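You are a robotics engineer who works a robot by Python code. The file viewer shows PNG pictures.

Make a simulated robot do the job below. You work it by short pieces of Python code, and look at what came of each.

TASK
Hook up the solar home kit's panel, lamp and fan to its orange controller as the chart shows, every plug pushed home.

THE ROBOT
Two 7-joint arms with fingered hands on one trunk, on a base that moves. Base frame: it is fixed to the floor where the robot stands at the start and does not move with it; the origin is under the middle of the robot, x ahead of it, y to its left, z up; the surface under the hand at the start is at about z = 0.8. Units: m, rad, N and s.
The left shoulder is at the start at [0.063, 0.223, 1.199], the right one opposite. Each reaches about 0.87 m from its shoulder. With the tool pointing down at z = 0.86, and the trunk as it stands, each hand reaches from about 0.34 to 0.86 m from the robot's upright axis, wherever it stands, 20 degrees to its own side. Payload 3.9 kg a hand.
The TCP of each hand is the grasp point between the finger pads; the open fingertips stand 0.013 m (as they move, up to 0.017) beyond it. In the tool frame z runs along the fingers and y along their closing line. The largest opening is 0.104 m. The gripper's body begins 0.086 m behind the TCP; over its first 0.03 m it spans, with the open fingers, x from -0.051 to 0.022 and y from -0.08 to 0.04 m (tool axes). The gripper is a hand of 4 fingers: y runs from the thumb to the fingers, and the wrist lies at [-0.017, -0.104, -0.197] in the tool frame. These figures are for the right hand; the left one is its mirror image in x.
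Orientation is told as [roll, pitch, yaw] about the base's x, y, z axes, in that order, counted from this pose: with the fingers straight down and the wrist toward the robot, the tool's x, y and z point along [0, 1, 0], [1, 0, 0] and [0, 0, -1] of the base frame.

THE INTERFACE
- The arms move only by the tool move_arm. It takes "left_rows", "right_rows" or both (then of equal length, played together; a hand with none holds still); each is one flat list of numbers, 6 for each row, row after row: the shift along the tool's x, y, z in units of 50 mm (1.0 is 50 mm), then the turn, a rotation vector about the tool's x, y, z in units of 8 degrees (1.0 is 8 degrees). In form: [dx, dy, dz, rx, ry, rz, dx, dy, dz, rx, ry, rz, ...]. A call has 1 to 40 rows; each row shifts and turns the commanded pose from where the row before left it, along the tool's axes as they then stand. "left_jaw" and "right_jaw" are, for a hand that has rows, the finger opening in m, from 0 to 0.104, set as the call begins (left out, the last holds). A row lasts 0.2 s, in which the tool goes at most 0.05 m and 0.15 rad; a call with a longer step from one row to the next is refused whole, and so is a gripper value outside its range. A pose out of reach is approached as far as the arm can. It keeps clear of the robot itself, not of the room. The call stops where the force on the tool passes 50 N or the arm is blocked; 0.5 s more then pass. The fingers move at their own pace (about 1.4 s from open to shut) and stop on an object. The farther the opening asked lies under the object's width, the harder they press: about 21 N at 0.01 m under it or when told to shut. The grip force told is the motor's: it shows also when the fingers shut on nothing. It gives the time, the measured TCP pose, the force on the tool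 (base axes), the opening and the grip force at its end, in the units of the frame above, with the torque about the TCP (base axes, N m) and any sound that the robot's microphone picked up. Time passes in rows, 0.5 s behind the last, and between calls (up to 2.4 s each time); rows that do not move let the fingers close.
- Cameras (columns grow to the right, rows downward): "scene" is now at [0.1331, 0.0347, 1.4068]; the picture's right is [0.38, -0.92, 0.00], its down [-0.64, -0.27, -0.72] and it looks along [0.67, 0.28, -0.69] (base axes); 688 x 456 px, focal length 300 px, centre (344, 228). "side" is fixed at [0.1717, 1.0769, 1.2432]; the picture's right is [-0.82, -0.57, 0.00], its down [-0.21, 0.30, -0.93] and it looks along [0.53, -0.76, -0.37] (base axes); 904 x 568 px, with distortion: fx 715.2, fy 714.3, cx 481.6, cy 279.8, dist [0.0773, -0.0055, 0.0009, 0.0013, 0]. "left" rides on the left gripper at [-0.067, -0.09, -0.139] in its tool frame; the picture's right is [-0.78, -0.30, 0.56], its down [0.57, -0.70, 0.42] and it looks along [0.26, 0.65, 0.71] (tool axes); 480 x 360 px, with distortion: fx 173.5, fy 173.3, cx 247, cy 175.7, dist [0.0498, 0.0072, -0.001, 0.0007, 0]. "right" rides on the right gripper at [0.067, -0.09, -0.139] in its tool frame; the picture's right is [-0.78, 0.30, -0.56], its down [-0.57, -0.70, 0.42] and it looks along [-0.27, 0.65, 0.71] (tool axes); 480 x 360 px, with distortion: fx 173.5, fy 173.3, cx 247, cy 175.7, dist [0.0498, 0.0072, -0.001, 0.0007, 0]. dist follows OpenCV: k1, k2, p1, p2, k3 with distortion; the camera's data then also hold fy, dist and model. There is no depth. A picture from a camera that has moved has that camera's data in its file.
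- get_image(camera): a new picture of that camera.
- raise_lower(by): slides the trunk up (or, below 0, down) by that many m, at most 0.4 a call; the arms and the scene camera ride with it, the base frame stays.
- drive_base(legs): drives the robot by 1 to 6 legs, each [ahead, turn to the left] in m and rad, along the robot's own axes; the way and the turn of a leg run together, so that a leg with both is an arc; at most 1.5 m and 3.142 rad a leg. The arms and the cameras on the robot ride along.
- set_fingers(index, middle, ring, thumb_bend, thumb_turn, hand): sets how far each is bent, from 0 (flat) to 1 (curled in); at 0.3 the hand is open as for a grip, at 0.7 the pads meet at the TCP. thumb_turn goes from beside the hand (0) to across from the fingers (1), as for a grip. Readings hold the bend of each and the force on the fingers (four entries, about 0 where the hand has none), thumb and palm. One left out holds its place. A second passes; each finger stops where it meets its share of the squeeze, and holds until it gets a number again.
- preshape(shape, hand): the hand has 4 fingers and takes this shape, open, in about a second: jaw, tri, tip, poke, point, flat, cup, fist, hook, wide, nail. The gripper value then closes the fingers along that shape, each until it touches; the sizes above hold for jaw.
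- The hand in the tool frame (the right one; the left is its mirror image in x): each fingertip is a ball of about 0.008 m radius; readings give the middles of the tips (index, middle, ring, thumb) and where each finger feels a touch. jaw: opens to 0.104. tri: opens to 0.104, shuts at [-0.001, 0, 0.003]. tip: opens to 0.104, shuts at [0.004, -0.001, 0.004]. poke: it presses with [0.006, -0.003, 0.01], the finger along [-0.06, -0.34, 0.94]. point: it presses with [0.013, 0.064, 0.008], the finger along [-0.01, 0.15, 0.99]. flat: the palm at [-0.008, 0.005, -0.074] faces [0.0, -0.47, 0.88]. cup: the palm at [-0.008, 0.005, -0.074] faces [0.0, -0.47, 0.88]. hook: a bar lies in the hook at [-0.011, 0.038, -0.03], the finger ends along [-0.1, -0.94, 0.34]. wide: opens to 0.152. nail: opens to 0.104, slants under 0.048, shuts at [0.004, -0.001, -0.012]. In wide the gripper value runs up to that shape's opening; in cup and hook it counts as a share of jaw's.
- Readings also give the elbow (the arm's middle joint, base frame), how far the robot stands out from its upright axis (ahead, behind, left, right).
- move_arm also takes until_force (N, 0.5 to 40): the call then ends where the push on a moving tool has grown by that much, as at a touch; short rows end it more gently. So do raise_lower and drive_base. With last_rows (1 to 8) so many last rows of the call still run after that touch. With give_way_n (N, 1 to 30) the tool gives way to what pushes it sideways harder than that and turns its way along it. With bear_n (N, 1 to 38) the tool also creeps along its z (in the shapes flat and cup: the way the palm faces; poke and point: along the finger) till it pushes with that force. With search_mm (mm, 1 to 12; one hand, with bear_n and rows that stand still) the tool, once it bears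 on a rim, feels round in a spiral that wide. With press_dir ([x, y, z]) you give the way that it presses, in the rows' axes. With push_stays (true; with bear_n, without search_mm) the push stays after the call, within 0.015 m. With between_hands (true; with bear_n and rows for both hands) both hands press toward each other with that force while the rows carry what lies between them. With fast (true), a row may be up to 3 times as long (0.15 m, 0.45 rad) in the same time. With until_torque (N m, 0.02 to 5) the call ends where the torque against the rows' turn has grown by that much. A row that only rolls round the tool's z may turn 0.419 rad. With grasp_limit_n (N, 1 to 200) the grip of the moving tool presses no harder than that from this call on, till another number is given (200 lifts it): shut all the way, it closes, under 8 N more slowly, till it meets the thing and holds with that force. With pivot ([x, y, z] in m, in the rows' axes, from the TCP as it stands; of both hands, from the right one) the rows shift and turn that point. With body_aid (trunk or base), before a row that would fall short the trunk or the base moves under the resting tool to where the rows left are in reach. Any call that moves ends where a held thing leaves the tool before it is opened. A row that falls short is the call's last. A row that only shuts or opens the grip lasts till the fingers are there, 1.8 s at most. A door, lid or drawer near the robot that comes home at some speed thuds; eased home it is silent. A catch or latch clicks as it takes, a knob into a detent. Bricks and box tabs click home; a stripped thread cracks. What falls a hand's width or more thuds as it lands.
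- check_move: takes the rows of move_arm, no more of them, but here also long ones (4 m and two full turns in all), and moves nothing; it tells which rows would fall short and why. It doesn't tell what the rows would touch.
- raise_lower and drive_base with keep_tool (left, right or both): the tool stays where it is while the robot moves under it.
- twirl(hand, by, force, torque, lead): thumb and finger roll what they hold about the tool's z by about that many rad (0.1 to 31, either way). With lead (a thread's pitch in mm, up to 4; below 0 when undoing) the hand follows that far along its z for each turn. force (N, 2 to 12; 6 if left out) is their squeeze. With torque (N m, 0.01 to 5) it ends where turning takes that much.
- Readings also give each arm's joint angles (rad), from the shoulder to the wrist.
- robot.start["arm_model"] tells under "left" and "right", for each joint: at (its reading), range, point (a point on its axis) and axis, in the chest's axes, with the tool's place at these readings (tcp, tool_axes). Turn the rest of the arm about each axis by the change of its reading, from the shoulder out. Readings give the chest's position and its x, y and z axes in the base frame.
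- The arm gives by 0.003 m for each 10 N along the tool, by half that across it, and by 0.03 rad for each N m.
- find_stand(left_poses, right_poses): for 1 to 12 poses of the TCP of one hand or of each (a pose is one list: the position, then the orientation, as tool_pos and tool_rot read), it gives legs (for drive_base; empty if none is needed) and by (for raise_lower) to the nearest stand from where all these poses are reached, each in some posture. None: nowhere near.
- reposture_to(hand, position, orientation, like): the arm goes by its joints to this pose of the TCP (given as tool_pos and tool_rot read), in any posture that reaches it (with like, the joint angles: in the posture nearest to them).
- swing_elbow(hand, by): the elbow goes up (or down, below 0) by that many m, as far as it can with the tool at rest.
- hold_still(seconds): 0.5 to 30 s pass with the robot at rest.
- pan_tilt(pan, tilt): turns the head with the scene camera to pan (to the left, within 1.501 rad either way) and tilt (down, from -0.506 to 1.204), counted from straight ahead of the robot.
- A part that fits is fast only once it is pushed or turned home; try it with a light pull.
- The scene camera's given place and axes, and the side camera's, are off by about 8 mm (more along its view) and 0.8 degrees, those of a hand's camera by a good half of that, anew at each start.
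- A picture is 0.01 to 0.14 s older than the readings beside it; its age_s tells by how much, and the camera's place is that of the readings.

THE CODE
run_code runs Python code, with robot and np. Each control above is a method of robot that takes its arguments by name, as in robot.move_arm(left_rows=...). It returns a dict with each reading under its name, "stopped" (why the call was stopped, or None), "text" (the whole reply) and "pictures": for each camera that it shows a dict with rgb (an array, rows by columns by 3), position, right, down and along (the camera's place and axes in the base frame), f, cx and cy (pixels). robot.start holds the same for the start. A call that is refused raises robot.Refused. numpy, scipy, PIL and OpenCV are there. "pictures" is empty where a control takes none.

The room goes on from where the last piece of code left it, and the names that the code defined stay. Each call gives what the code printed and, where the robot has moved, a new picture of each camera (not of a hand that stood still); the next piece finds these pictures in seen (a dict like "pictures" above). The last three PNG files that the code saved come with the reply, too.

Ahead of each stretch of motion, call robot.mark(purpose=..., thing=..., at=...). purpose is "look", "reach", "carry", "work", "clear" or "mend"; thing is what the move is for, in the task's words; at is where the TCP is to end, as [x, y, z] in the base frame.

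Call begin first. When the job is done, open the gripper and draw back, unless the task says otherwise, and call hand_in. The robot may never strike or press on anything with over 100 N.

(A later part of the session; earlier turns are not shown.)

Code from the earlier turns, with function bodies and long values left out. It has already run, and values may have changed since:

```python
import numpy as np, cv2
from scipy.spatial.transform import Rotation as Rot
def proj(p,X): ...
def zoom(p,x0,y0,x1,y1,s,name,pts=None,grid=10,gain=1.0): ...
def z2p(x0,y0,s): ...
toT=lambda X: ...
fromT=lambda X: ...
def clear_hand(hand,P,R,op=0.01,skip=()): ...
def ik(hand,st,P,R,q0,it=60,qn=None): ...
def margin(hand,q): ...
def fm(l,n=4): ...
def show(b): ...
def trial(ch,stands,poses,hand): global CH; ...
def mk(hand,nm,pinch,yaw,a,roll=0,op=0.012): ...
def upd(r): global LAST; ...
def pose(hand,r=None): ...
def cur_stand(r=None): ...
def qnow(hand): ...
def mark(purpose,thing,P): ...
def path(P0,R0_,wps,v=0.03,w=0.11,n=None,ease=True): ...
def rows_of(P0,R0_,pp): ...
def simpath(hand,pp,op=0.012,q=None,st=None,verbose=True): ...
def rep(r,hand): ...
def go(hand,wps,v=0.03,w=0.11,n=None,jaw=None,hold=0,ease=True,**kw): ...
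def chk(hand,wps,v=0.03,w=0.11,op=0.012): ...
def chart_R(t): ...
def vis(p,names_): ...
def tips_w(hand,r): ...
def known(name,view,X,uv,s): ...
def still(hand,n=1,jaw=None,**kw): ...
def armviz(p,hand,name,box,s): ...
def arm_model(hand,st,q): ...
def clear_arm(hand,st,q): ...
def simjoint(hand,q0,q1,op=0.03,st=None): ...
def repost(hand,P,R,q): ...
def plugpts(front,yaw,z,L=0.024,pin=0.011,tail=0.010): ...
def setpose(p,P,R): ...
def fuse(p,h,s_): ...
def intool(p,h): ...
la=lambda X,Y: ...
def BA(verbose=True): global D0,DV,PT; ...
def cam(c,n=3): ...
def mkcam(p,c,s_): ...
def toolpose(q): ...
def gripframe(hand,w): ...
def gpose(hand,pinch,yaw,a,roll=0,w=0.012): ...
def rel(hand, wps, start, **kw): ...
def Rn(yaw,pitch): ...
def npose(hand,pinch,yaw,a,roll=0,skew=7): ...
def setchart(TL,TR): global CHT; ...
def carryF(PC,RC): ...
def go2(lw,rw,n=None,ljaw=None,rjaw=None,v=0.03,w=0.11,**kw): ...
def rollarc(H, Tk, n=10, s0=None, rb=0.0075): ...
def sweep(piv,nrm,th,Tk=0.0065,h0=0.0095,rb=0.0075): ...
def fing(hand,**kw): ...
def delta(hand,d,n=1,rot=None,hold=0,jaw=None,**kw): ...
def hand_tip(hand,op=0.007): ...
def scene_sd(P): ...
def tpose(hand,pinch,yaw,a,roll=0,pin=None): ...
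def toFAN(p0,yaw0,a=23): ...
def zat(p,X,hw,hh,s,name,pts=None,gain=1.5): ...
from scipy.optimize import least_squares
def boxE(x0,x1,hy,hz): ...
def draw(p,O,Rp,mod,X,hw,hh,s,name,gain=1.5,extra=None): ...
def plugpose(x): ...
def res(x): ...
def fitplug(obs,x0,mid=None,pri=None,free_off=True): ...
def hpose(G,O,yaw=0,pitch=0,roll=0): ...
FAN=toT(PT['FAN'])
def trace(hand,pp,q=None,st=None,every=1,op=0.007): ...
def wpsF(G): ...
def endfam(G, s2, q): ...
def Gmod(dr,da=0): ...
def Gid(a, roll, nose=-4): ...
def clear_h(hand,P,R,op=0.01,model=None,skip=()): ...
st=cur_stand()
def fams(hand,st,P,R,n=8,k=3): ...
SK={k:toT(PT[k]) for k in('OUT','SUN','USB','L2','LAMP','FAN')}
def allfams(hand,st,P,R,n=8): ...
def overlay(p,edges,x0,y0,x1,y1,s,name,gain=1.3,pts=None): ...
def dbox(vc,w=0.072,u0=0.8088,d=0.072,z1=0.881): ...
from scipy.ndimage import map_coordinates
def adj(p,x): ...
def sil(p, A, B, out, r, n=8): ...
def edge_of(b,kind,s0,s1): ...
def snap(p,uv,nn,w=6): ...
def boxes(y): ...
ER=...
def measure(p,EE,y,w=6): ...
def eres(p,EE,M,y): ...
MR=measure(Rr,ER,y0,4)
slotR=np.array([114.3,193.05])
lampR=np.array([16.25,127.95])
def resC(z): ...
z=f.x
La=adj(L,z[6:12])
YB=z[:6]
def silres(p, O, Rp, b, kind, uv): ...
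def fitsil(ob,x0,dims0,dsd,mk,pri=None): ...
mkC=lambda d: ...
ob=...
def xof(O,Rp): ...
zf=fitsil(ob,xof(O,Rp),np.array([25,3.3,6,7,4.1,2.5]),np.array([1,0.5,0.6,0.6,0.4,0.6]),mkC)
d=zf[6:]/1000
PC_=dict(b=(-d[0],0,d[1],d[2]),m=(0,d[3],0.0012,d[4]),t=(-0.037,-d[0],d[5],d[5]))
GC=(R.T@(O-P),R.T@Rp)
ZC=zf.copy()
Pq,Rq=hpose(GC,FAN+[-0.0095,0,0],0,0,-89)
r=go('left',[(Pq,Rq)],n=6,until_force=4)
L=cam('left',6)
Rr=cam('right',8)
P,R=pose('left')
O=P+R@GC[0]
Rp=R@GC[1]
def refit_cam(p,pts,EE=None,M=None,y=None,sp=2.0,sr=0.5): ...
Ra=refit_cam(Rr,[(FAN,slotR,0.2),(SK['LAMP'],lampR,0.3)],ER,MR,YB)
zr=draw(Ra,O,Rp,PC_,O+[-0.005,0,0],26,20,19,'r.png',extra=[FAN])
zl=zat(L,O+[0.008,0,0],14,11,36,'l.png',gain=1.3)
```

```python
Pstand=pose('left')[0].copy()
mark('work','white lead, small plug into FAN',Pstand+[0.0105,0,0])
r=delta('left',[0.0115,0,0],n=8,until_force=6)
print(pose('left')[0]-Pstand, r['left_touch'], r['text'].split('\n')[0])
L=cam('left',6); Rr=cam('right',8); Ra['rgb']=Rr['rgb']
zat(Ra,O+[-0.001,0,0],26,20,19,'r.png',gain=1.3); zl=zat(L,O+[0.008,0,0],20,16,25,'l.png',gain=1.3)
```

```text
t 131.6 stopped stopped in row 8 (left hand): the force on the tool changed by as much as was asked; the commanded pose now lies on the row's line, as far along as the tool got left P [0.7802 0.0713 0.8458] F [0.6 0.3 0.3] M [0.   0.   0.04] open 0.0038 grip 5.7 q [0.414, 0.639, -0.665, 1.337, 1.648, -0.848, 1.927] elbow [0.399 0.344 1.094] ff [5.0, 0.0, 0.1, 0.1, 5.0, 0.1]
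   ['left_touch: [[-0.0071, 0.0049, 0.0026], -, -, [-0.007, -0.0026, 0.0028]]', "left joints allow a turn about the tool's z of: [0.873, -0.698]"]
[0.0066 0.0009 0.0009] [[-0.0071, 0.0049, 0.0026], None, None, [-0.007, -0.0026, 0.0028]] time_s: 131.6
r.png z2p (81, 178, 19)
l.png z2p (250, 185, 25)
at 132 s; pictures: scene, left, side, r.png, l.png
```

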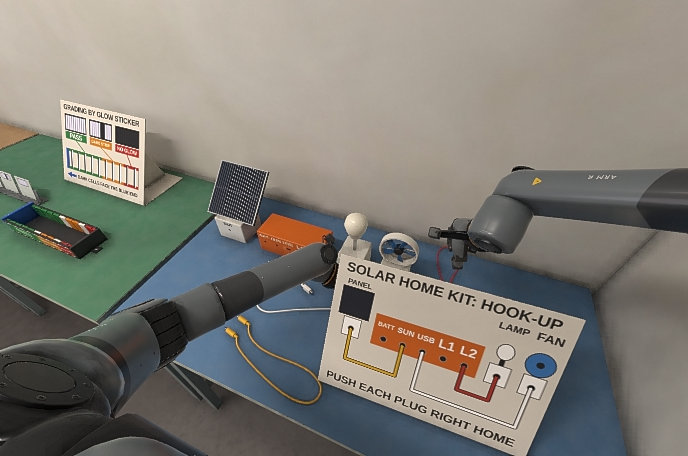

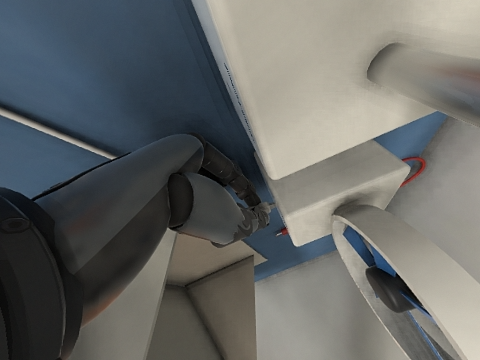

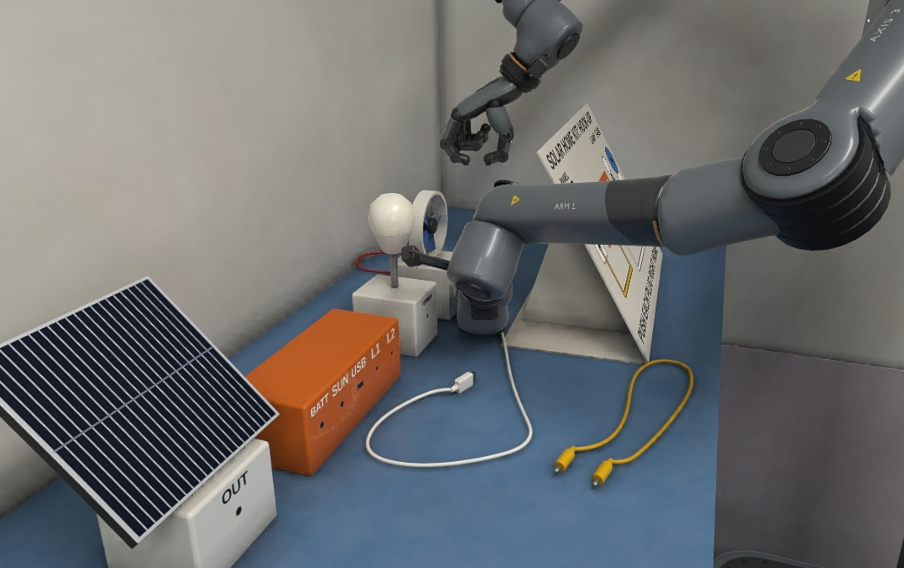

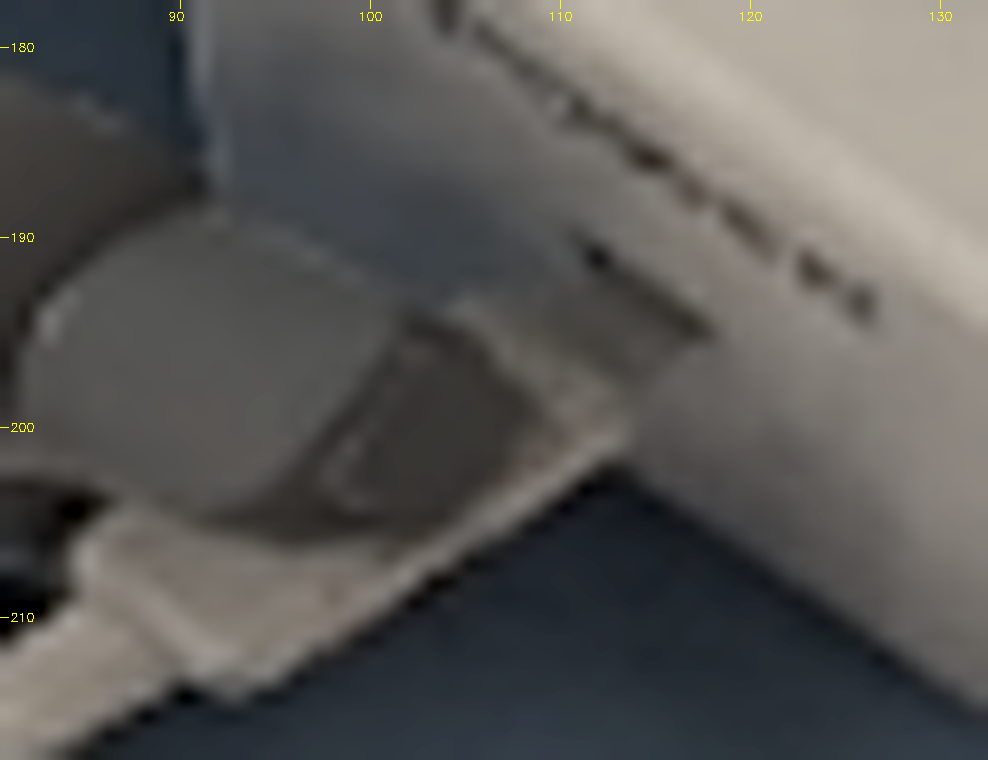

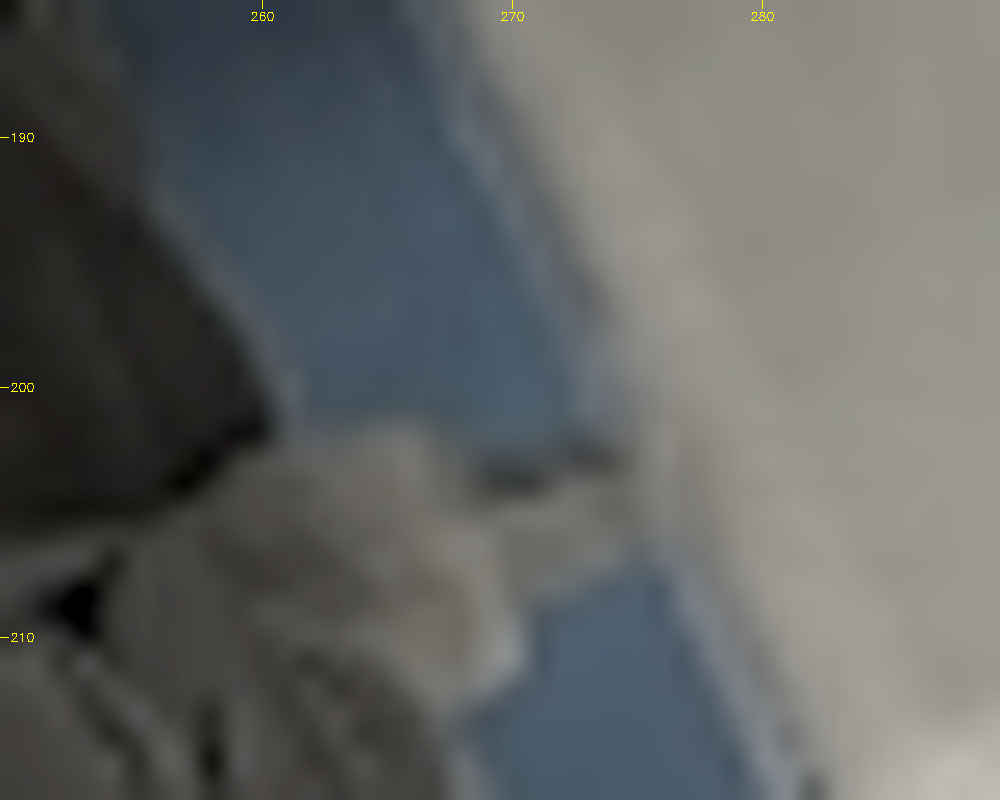

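```python
EL2=[('fan','*-+',0.815,0.835),('lamp','*-+',0.815,0.86),('lamp','-*-',0.16,0.2),('fan','-*-',0.075,0.095)]
ML2=measure(L,EL2,YB,w=6)
for e,o in zip(EL2,eres(L,EL2,ML2,YB)): print(e,np.round(o,1))
La=refit_cam(L,[],EL2,ML2,YB)
zr=zat(Ra,O+[-0.003,0,0],26,20,19,'r.png',gain=1.8); zl=zat(La,O+[-0.002,0,0],22,17,23,'l.png',gain=1.8,pts=[FAN,FAN+[-0.005,0,0],FAN+[-0.01,0,0]])
overlay(La,dbox(0.0662,0.0746)+dbox(0.1865,0.0746),200,0,480,300,3,'l2.png',pts=[FAN,SK['LAMP']])
```

```text
('fan', '*-+', 0.815, 0.835) [3.5 3.7 3.6 3.6 3.7 3.7 3.5 3.7]
('lamp', '*-+', 0.815, 0.86) [5.  4.9 5.  5.1 5.  4.9 5.  5. ]
('lamp', '-*-', 0.16, 0.2) [-1.6 -1.7 -2.  -1.8 -2.  -2.  -2.1 -2.3]
('fan', '-*-', 0.075, 0.095) [-5.7 -5.6 -5.4 -5.2 -5.2 -5.2 -5.  -4.8]
cam adj [ 1.13  1.55 -2.    0.28  0.48 -2.11] rms 1.03
r.png z2p (79, 179, 19)
l.png z2p (246, 189, 23)
l2.png (200, 0, 3)
at 132 s; pictures: r.png, l.png, l2.png
```

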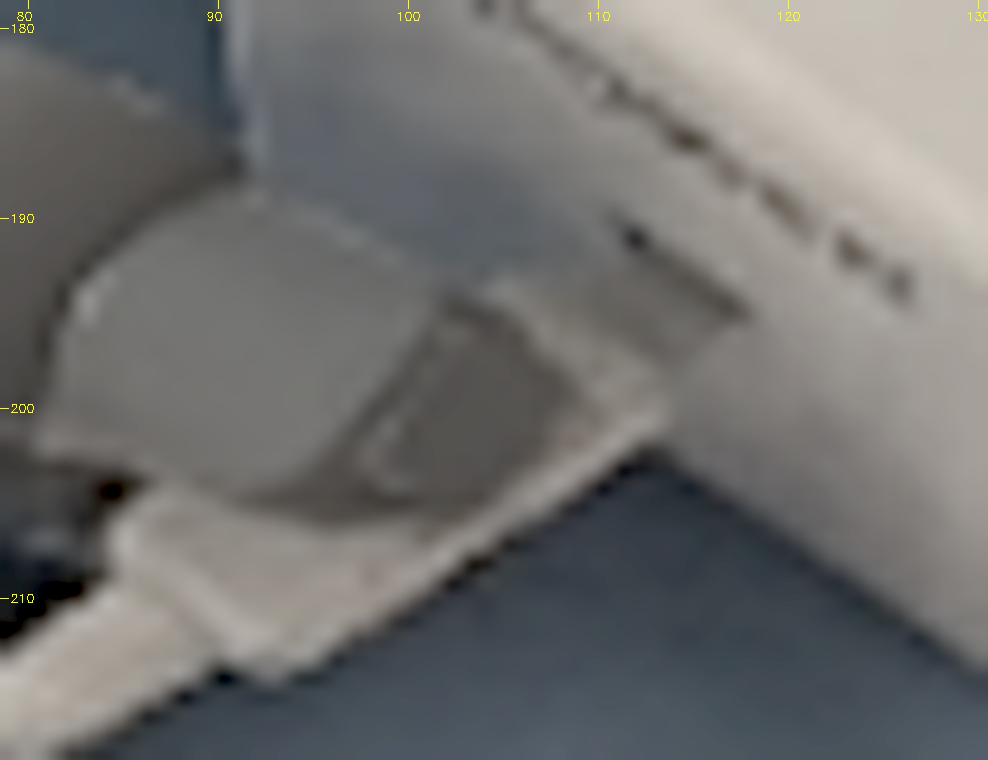

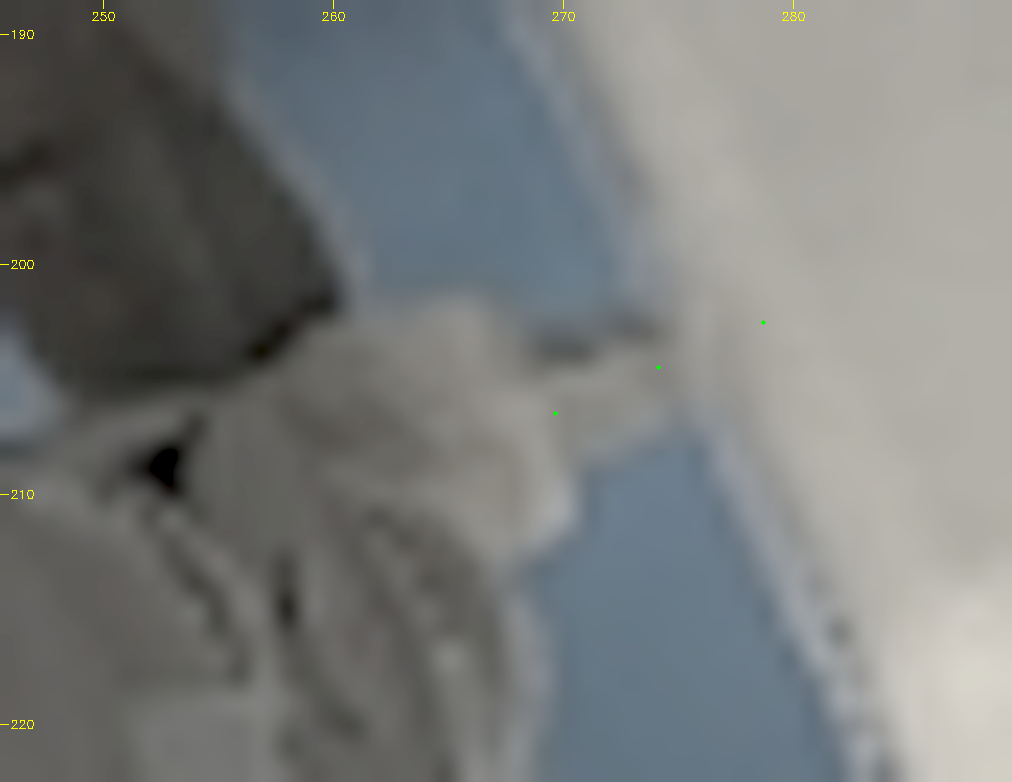

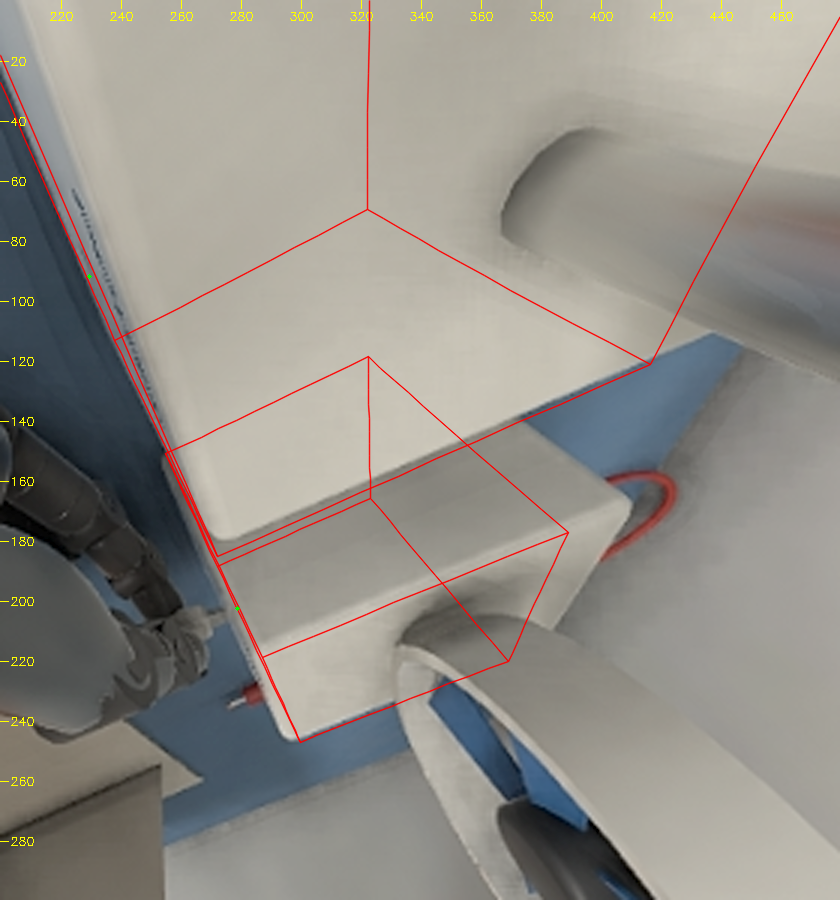

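```python
def snapc(p,uv,nn,w=6,ch=(1,0,-1),sg=1):
    g=(p['rgb'].astype(float)*np.array(ch)).sum(2); s=np.arange(-w,w+0.01,0.1); o=[]
    for a_,n_ in zip(uv,nn):
        tt=np.array([-n_[1],n_[0]]); pr=0
        for k in(-1,0,1):
            X=a_+k*tt+s[:,None]*n_; pr=pr+map_coordinates(g,[X[:,1],X[:,0]],order=3,mode='nearest')
        i=int(np.argmax(-sg*np.gradient(pr))); o.append(a_+s[i]*n_)
    return np.array(o)
EL2=[('fan','*-+',0.815,0.835),('lamp','*-+',0.815,0.86),('lamp','-*-',0.16,0.2),('fan','--*',0.835,0.87)]
ML2=measure(L,EL2,YB,w=6)
for e,o in zip(EL2,eres(L,EL2,ML2,YB)): print(e,np.round(o,1))
La=refit_cam(L,[],EL2,ML2,YB)
print([round(float(o.mean()),1) for o in eres(La,EL2,ML2,YB)])
zr=z2p(79,179,19); zl=z2p(246,189,23)
ob=[(Ra,'b','*+-',zr(*u),1) for u in[(320,665),(480,555),(640,447)]]+[(Ra,'b','*-+',zr(*u),0.7) for u in[(125,505),(155,485),(480,290)]]+[(Ra,'m','*+-',zr(*u),0.5) for u in[(680,365),(735,325)]]\
 +[(Ra,'t','*-+',zr(*u),1) for u in[(20,628),(90,582)]]+[(Ra,'t','*+-',zr(*u),1) for u in[(80,745),(200,680)]]+[(Ra,'b','+-*',zr(600,345),0.5),(Ra,'b','+*-',zr(668,410),0.5),(Ra,'b','-+*',zr(255,675),0.5)]\
 +[(La,'b','*++',zl(*u),1) for u in[(370,315),(440,295)]]+[(La,'b','*--',zl(*u),1) for u in[(520,568),(550,548)]]+[(La,'m','*--',zl(*u),1) for u in[(600,462),(660,430)]]+[(La,'m','*++',zl(*u),0.4) for u in[(560,335),(630,313)]]+[(La,'b','+*+',zl(500,320),0.7),(La,'b','+-*',zl(578,490),0.7)]+[(La,'b','*++',zl(100,400),0.7)]
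zf=fitsil(ob,xof(O,Rp),ZC[6:],np.full(6,0.05),mkC)
O,Rp=plugpose(zf); print('tip - slot',(O+Rp[:,0]*0.0067-FAN)*1000)
P,R=pose('left'); print('plug in tool',R.T@(O-P),R.T@Rp)
draw(Ra,O,Rp,PC_,O+[-0.005,0,0],26,20,19,'r.png',extra=[FAN]); draw(La,O,Rp,PC_,O,22,17,23,'l.png',extra=[FAN],gain=1.8);
```

```text
('fan', '*-+', 0.815, 0.835) [3.5 3.7 3.6 3.6 3.7 3.7 3.5 3.7]
('lamp', '*-+', 0.815, 0.86) [5.  4.9 5.  5.1 5.  4.9 5.  5. ]
('lamp', '-*-', 0.16, 0.2) [-1.6 -1.7 -2.  -1.8 -2.  -2.  -2.1 -2.3]
('fan', '--*', 0.835, 0.87) [-1.  -1.  -1.  -1.2 -3.  -1.1 -1.6 -1.4]
cam adj [-1.12  0.84 -1.9   0.35 -0.01 -0.15] rms 0.48
[0.0, 0.0, 0.0, -0.0]
[802.1  65.9 845.3  -4.8   1.2 -93.8  26.1   3.6   6.5   6.7   4.3   3.5] 
sd [0.2 0.2 0.2 0.6 1.3 2.7 0.  0.  0.  0.  0.  0. ] 
res [ 0.4  0.2  0.1  0.   0.1  0.1 -0.1 -0.2  0.5  0.6  0.1  0.6 -0.2 -0.  -0.3  0.  -0.2  0.3 -0.1  0.  -0.4 -0.2 -0.3 -0.3  0.3  0.4 -0.   0.1  0.1  0.  -0.1
  0.3]
tip - slot [ 0.095  -0.9256 -0.3687]
plug in tool [-0.0193 -0.0001  0.0116] [[-0.9264 -0.0164 -0.3762]
 [-0.0479  0.9961  0.0744]
 [ 0.3736  0.0869 -0.9235]]
r.png z2p (80, 179, 19)
l.png z2p (246, 189, 23)
at 132 s; pictures: r.png, l.png
```

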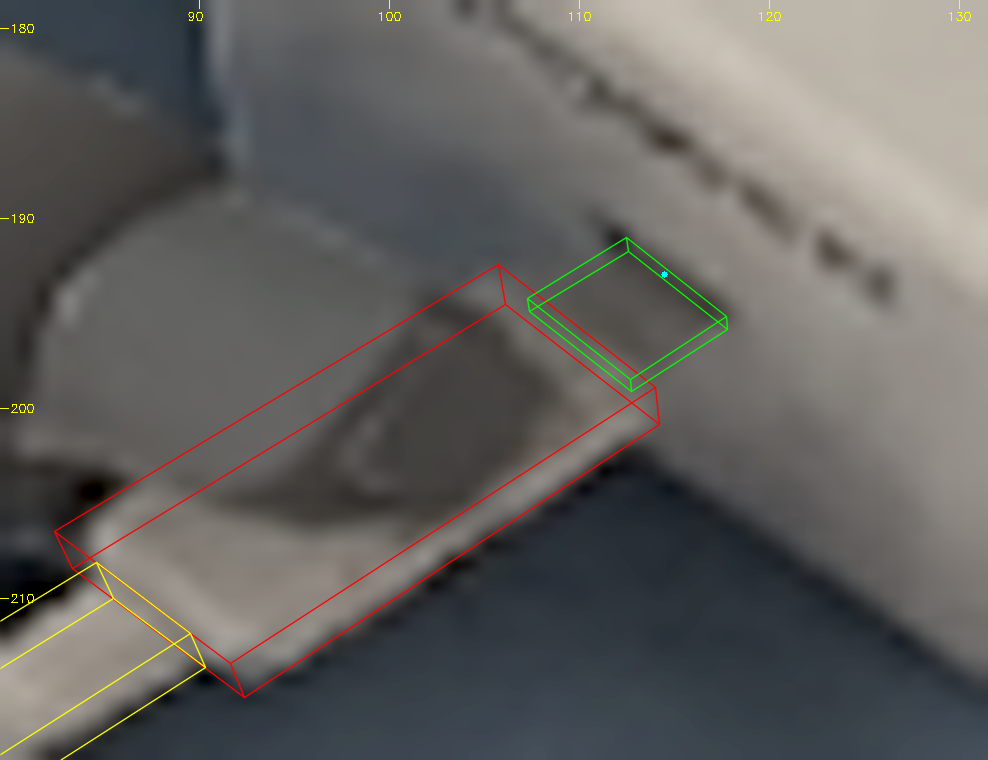

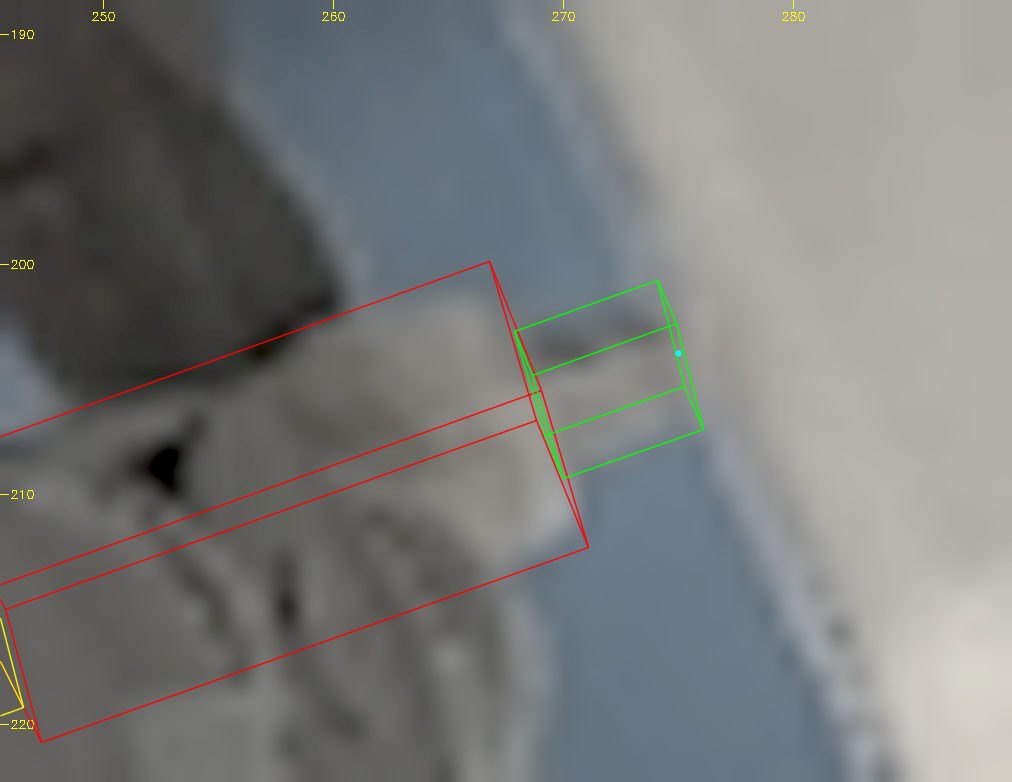

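```python
def about(hand,pt,d=(0,0,0),rot=(0,0,0),n=2,**kw):
    P,R=pose(hand); Rm=Rot.from_rotvec(np.radians(rot)).as_matrix()
    return rel(hand,[(np.array(pt)+Rm@(P-pt)+np.array(d),Rm@R)],(P,R),n=n,ease=False,**kw)
tip=O+Rp[:,0]*0.0067
r=about('left',tip,(-0.001,0.0009,0.0004),(2,0,3.5),n=3)
L=cam('left',6); Rr=cam('right',8); Ra['rgb']=Rr['rgb']
ML2=measure(L,EL2,YB,w=6); La=refit_cam(L,[],EL2,ML2,YB); print([round(float(o.mean()),1) for o in eres(La,EL2,ML2,YB)])
O,Rp=plugpose(np.r_[(FAN+[-0.0077,0,0])*1000,-1.3,1,-92])
zr=draw(Ra,O,Rp,PC_,O+[-0.005,0,0],26,20,19,'r.png',extra=[FAN]); zl=draw(La,O,Rp,PC_,O,22,17,23,'l.png',extra=[FAN],gain=1.8); zat(Ra,O+[-0.005,0,0],26,20,19,'r0.png',gain=1.8);
```

```text
t 133.0 stopped None left P [0.7793 0.0691 0.8459] F [-1.3 -0.9 -0.4] M [0.   0.   0.04] open 0.0038 grip 5.2 q [0.384, 0.668, -0.695, 1.422, 1.559, -0.771, 2.056] elbow [0.388 0.351 1.092] ff [5.4, 0.0, 0.0, 0.0, 4.9, 0.1]
   ['left_touch: [[-0.0071, 0.0051, 0.0034], -, -, [-0.0074, -0.0027, 0.0029]]', "left joints allow a turn about the tool's z of: [2.094, -0.873]"]
cam adj [-1.08  1.35 -2.17  0.34  0.13 -0.31] rms 0.96
[0.0, 0.0, 0.0, -0.1]
r.png z2p (79, 179, 19)
l.png z2p (246, 188, 23)
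r0.png z2p (79, 179, 19)
at 133 s; pictures: scene, left, side, r.png, l.png, r0.png
```

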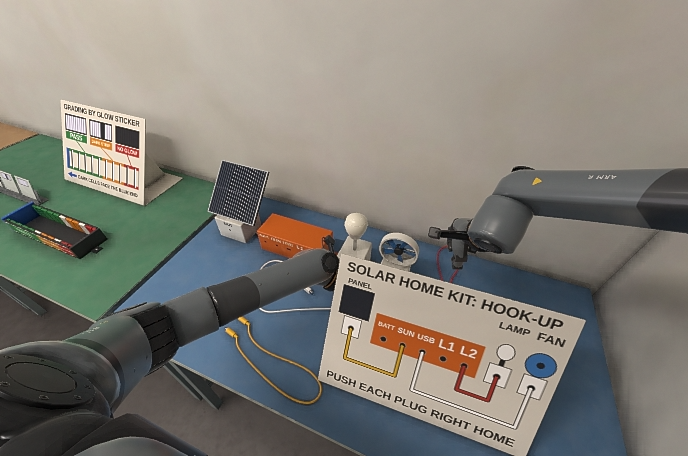

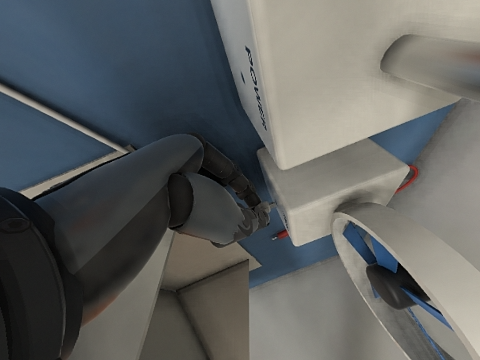

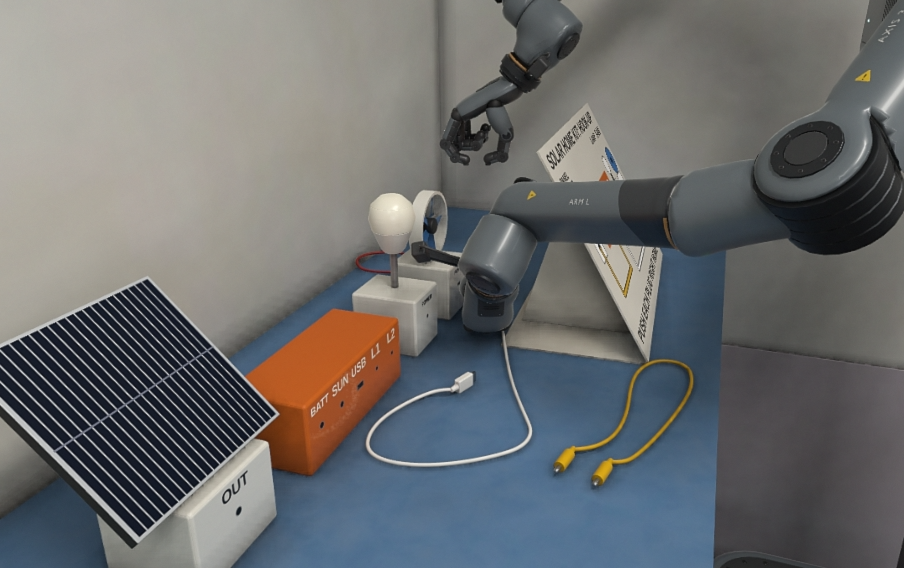

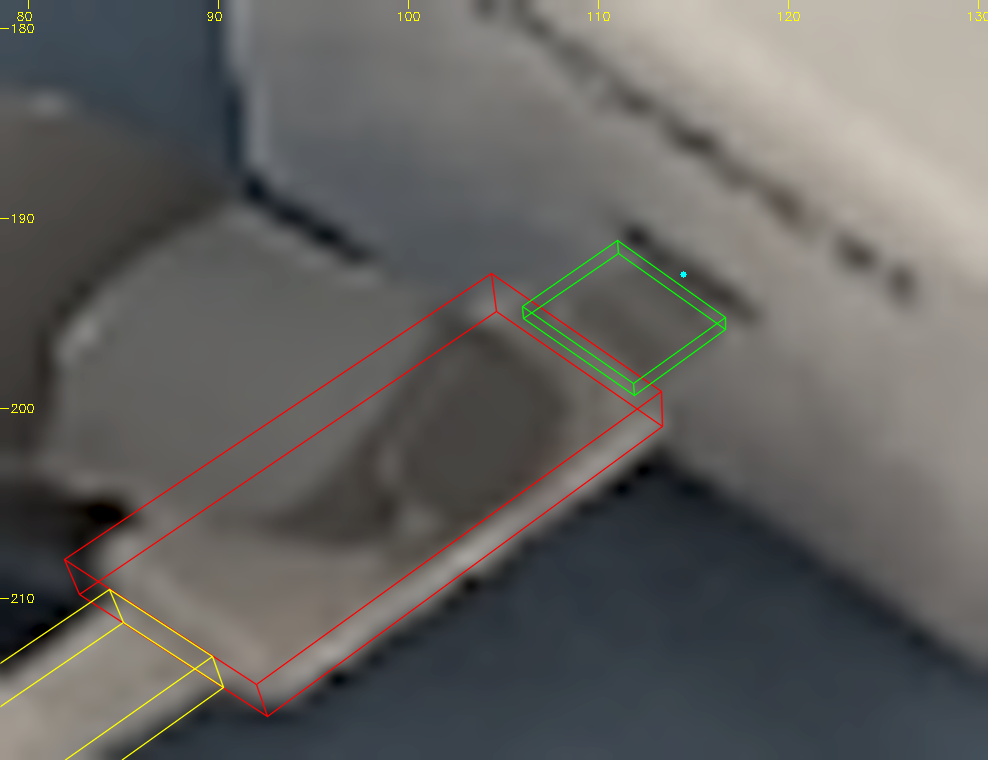

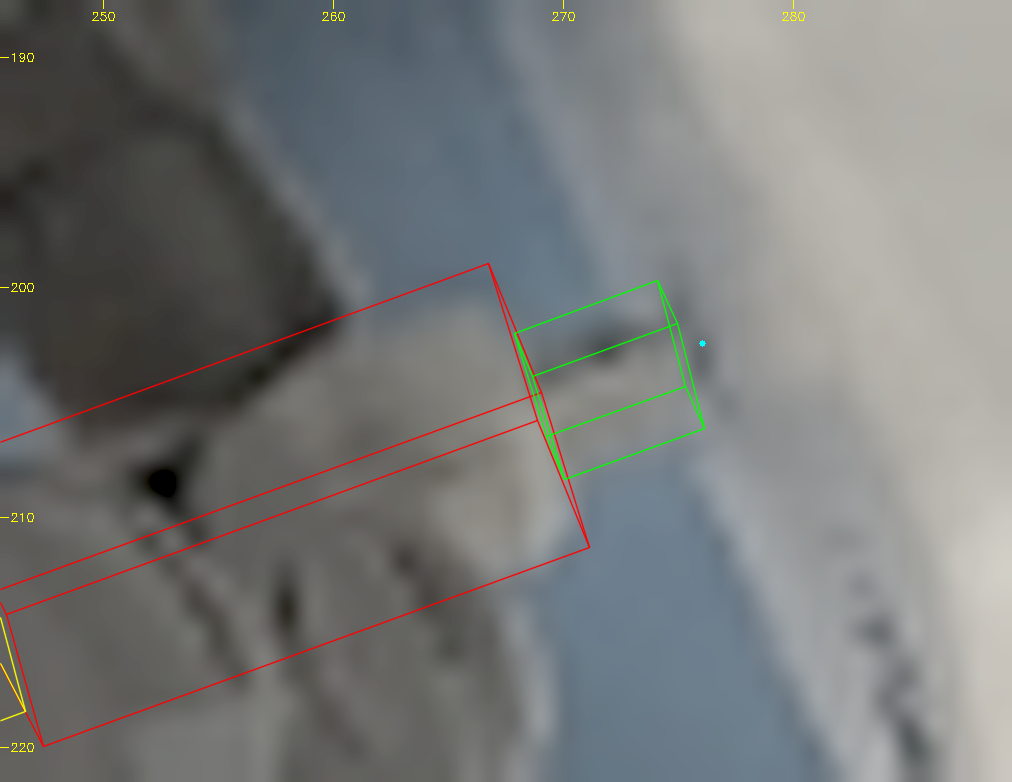

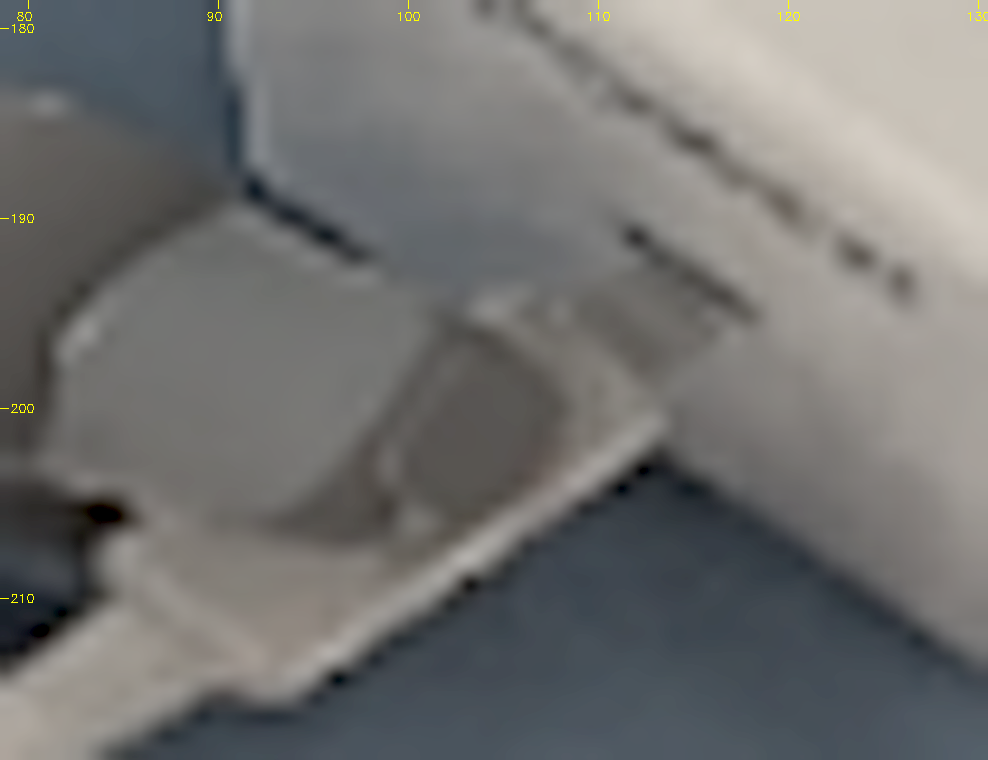

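```python
P,R=pose('left'); Pb=P.copy()
wp=[(P+[0.0001,0.0005,0.0002],R),(P+[0.001,0.0005,0.0002],R)]+[(P+[0.001+0.0011*i,0.0005,0.0002],R) for i in range(1,8)]
r=upd(robot.move_arm(left_rows=rows_of(P,R,wp),until_force=3)); rep(r,'left'); print((pose('left')[0]-Pb)*1000)
L=cam('left',6); Rr=cam('right',8); Ra['rgb']=Rr['rgb']
zat(Ra,O+[-0.005,0,0],26,20,19,'r0.png',gain=1.8); zoom(L,246,188,290,222,23,'l.png',gain=1.8);
```

```text
t 135.0 stopped stopped in row 7 (left hand): the force on the tool changed by as much as was asked; the commanded pose now lies on the row's line, as far along as the tool got left P [0.7803 0.0709 0.8464] F [-1.  -0.6 -0.5] M [-0.05 -0.03  0.03] open 0.0038 grip 5.4 q [0.391, 0.661, -0.691, 1.405, 1.566, -0.778, 2.042] elbow [0.39  0.348 1.096] ff [5.5, 0.0, 0.0, 0.0, 5.3, 0.0]
   ['left_touch: [[-0.007, 0.0048, 0.0037], -, -, [-0.0063, -0.0033, 0.0036]]', "left joints allow a turn about the tool's z of: [2.094, -0.873]"]
[1.0552 1.771  0.5   ]
r0.png z2p (79, 179, 19)
at 135 s; pictures: scene, side, r0.png, l.png
```

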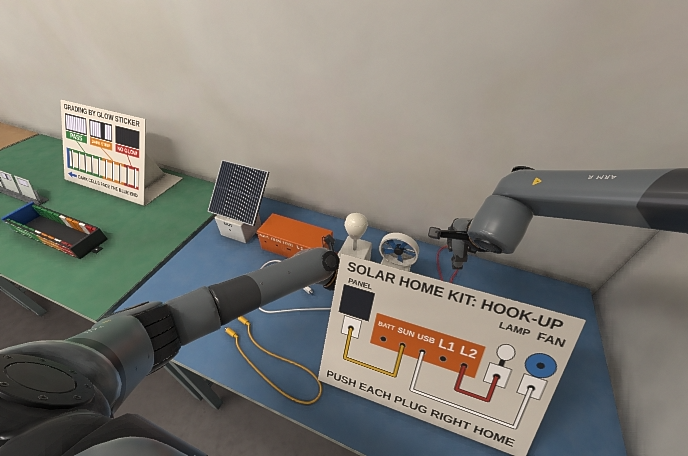

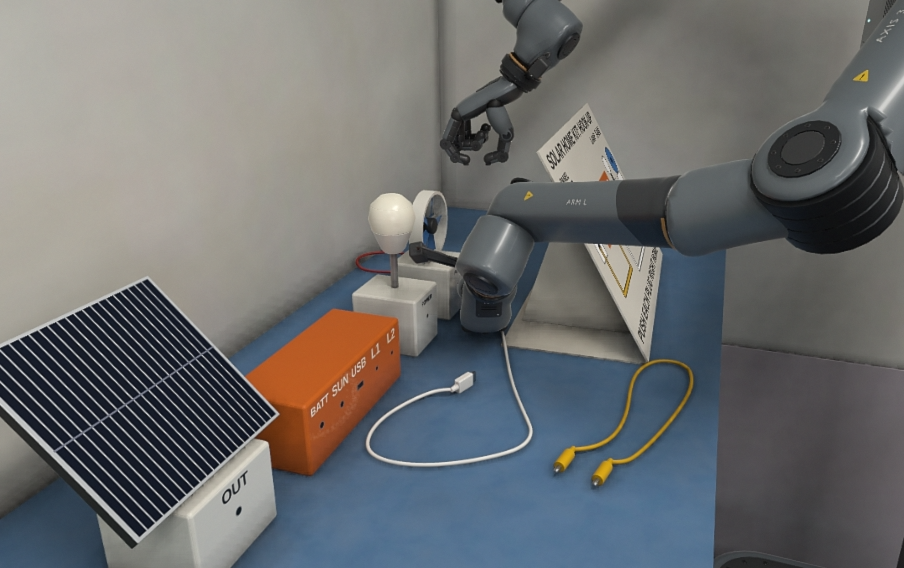

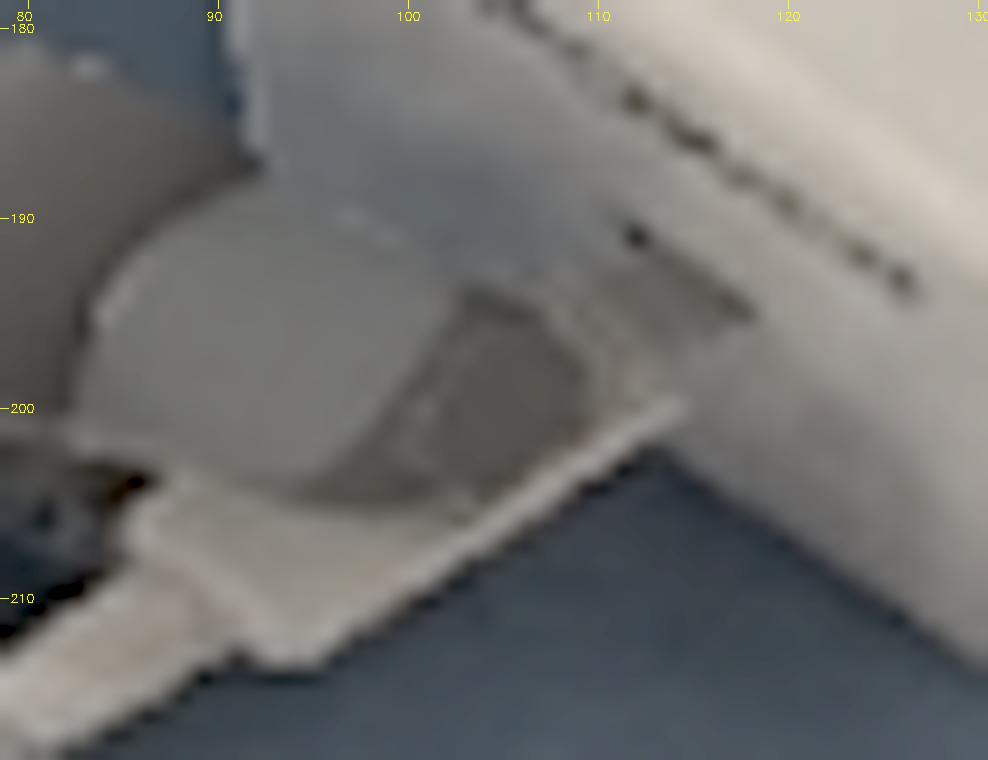

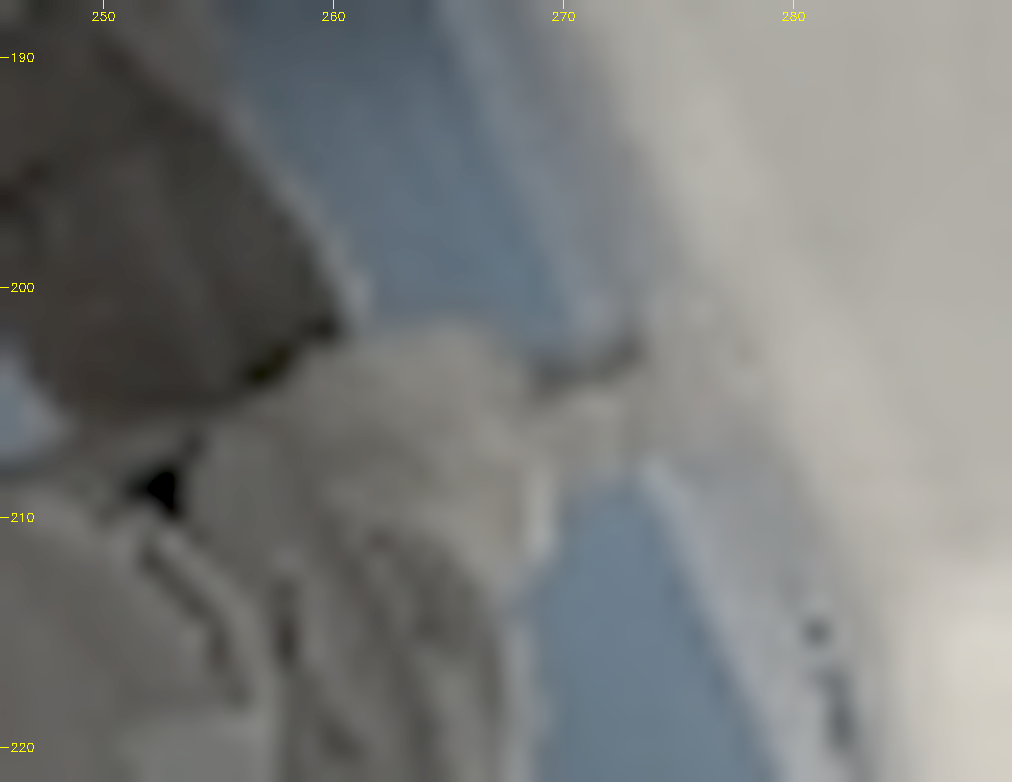

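```python
print(clear_arm('left',cur_stand(),qnow('left')))
r=about('left',FAN+[-0.018,0,0],(0.0005,-0.0012,0.0015),(2,0,0),n=2)
r=fing('left',thumb_bend=0.724)
L=cam('left',6); Rr=cam('right',8); Ra['rgb']=Rr['rgb']
zat(Ra,O+[-0.005,0,0],26,20,19,'r0.png',gain=1.8); zoom(L,246,188,290,222,23,'l.png',gain=1.8); print(r['left_mean force'],toT(np.array(r['left_contact_force'])),r['left_moment'])
```

```text
(0.0157, 'hous/chart')
t 135.7 stopped None left P [0.7816 0.0701 0.8479] F [-2.7  0.5 -1.2] M [0.02 0.02 0.01] open 0.0038 grip 5.6 q [0.394, 0.681, -0.719, 1.447, 1.496, -0.761, 2.126] elbow [0.391 0.353 1.098] ff [6.2, 0.0, 0.0, 0.0, 5.0, 0.0]
   ['left_touch: [[-0.0079, 0.0055, 0.0032], -, -, [-0.0063, -0.0042, 0.0028]]', "left joints allow a turn about the tool's z of: [2.094, -0.873]"]
tips [-0.0076, 0.0121, 0.0034] [-0.0075, -0.0061, 0.0009] bend [0.67, 0.93, 0.95, 0.73, 0.97] open 0.0035 ff [8.1, 0.0, 0.1, 0.0, 8.3, 0.0] touch [[-0.0078, 0.0078, 0.0029], None, None, [-0.0085, 0.0002, 0.0014]] grip 8.5 None
r0.png z2p (79, 179, 19)
[-2.27, 0.09, -0.93] [-2.0974  0.3179  0.2   ] [0.0, -0.02, -0.02]
at 137 s; pictures: scene, left, side, r0.png, l.png
```

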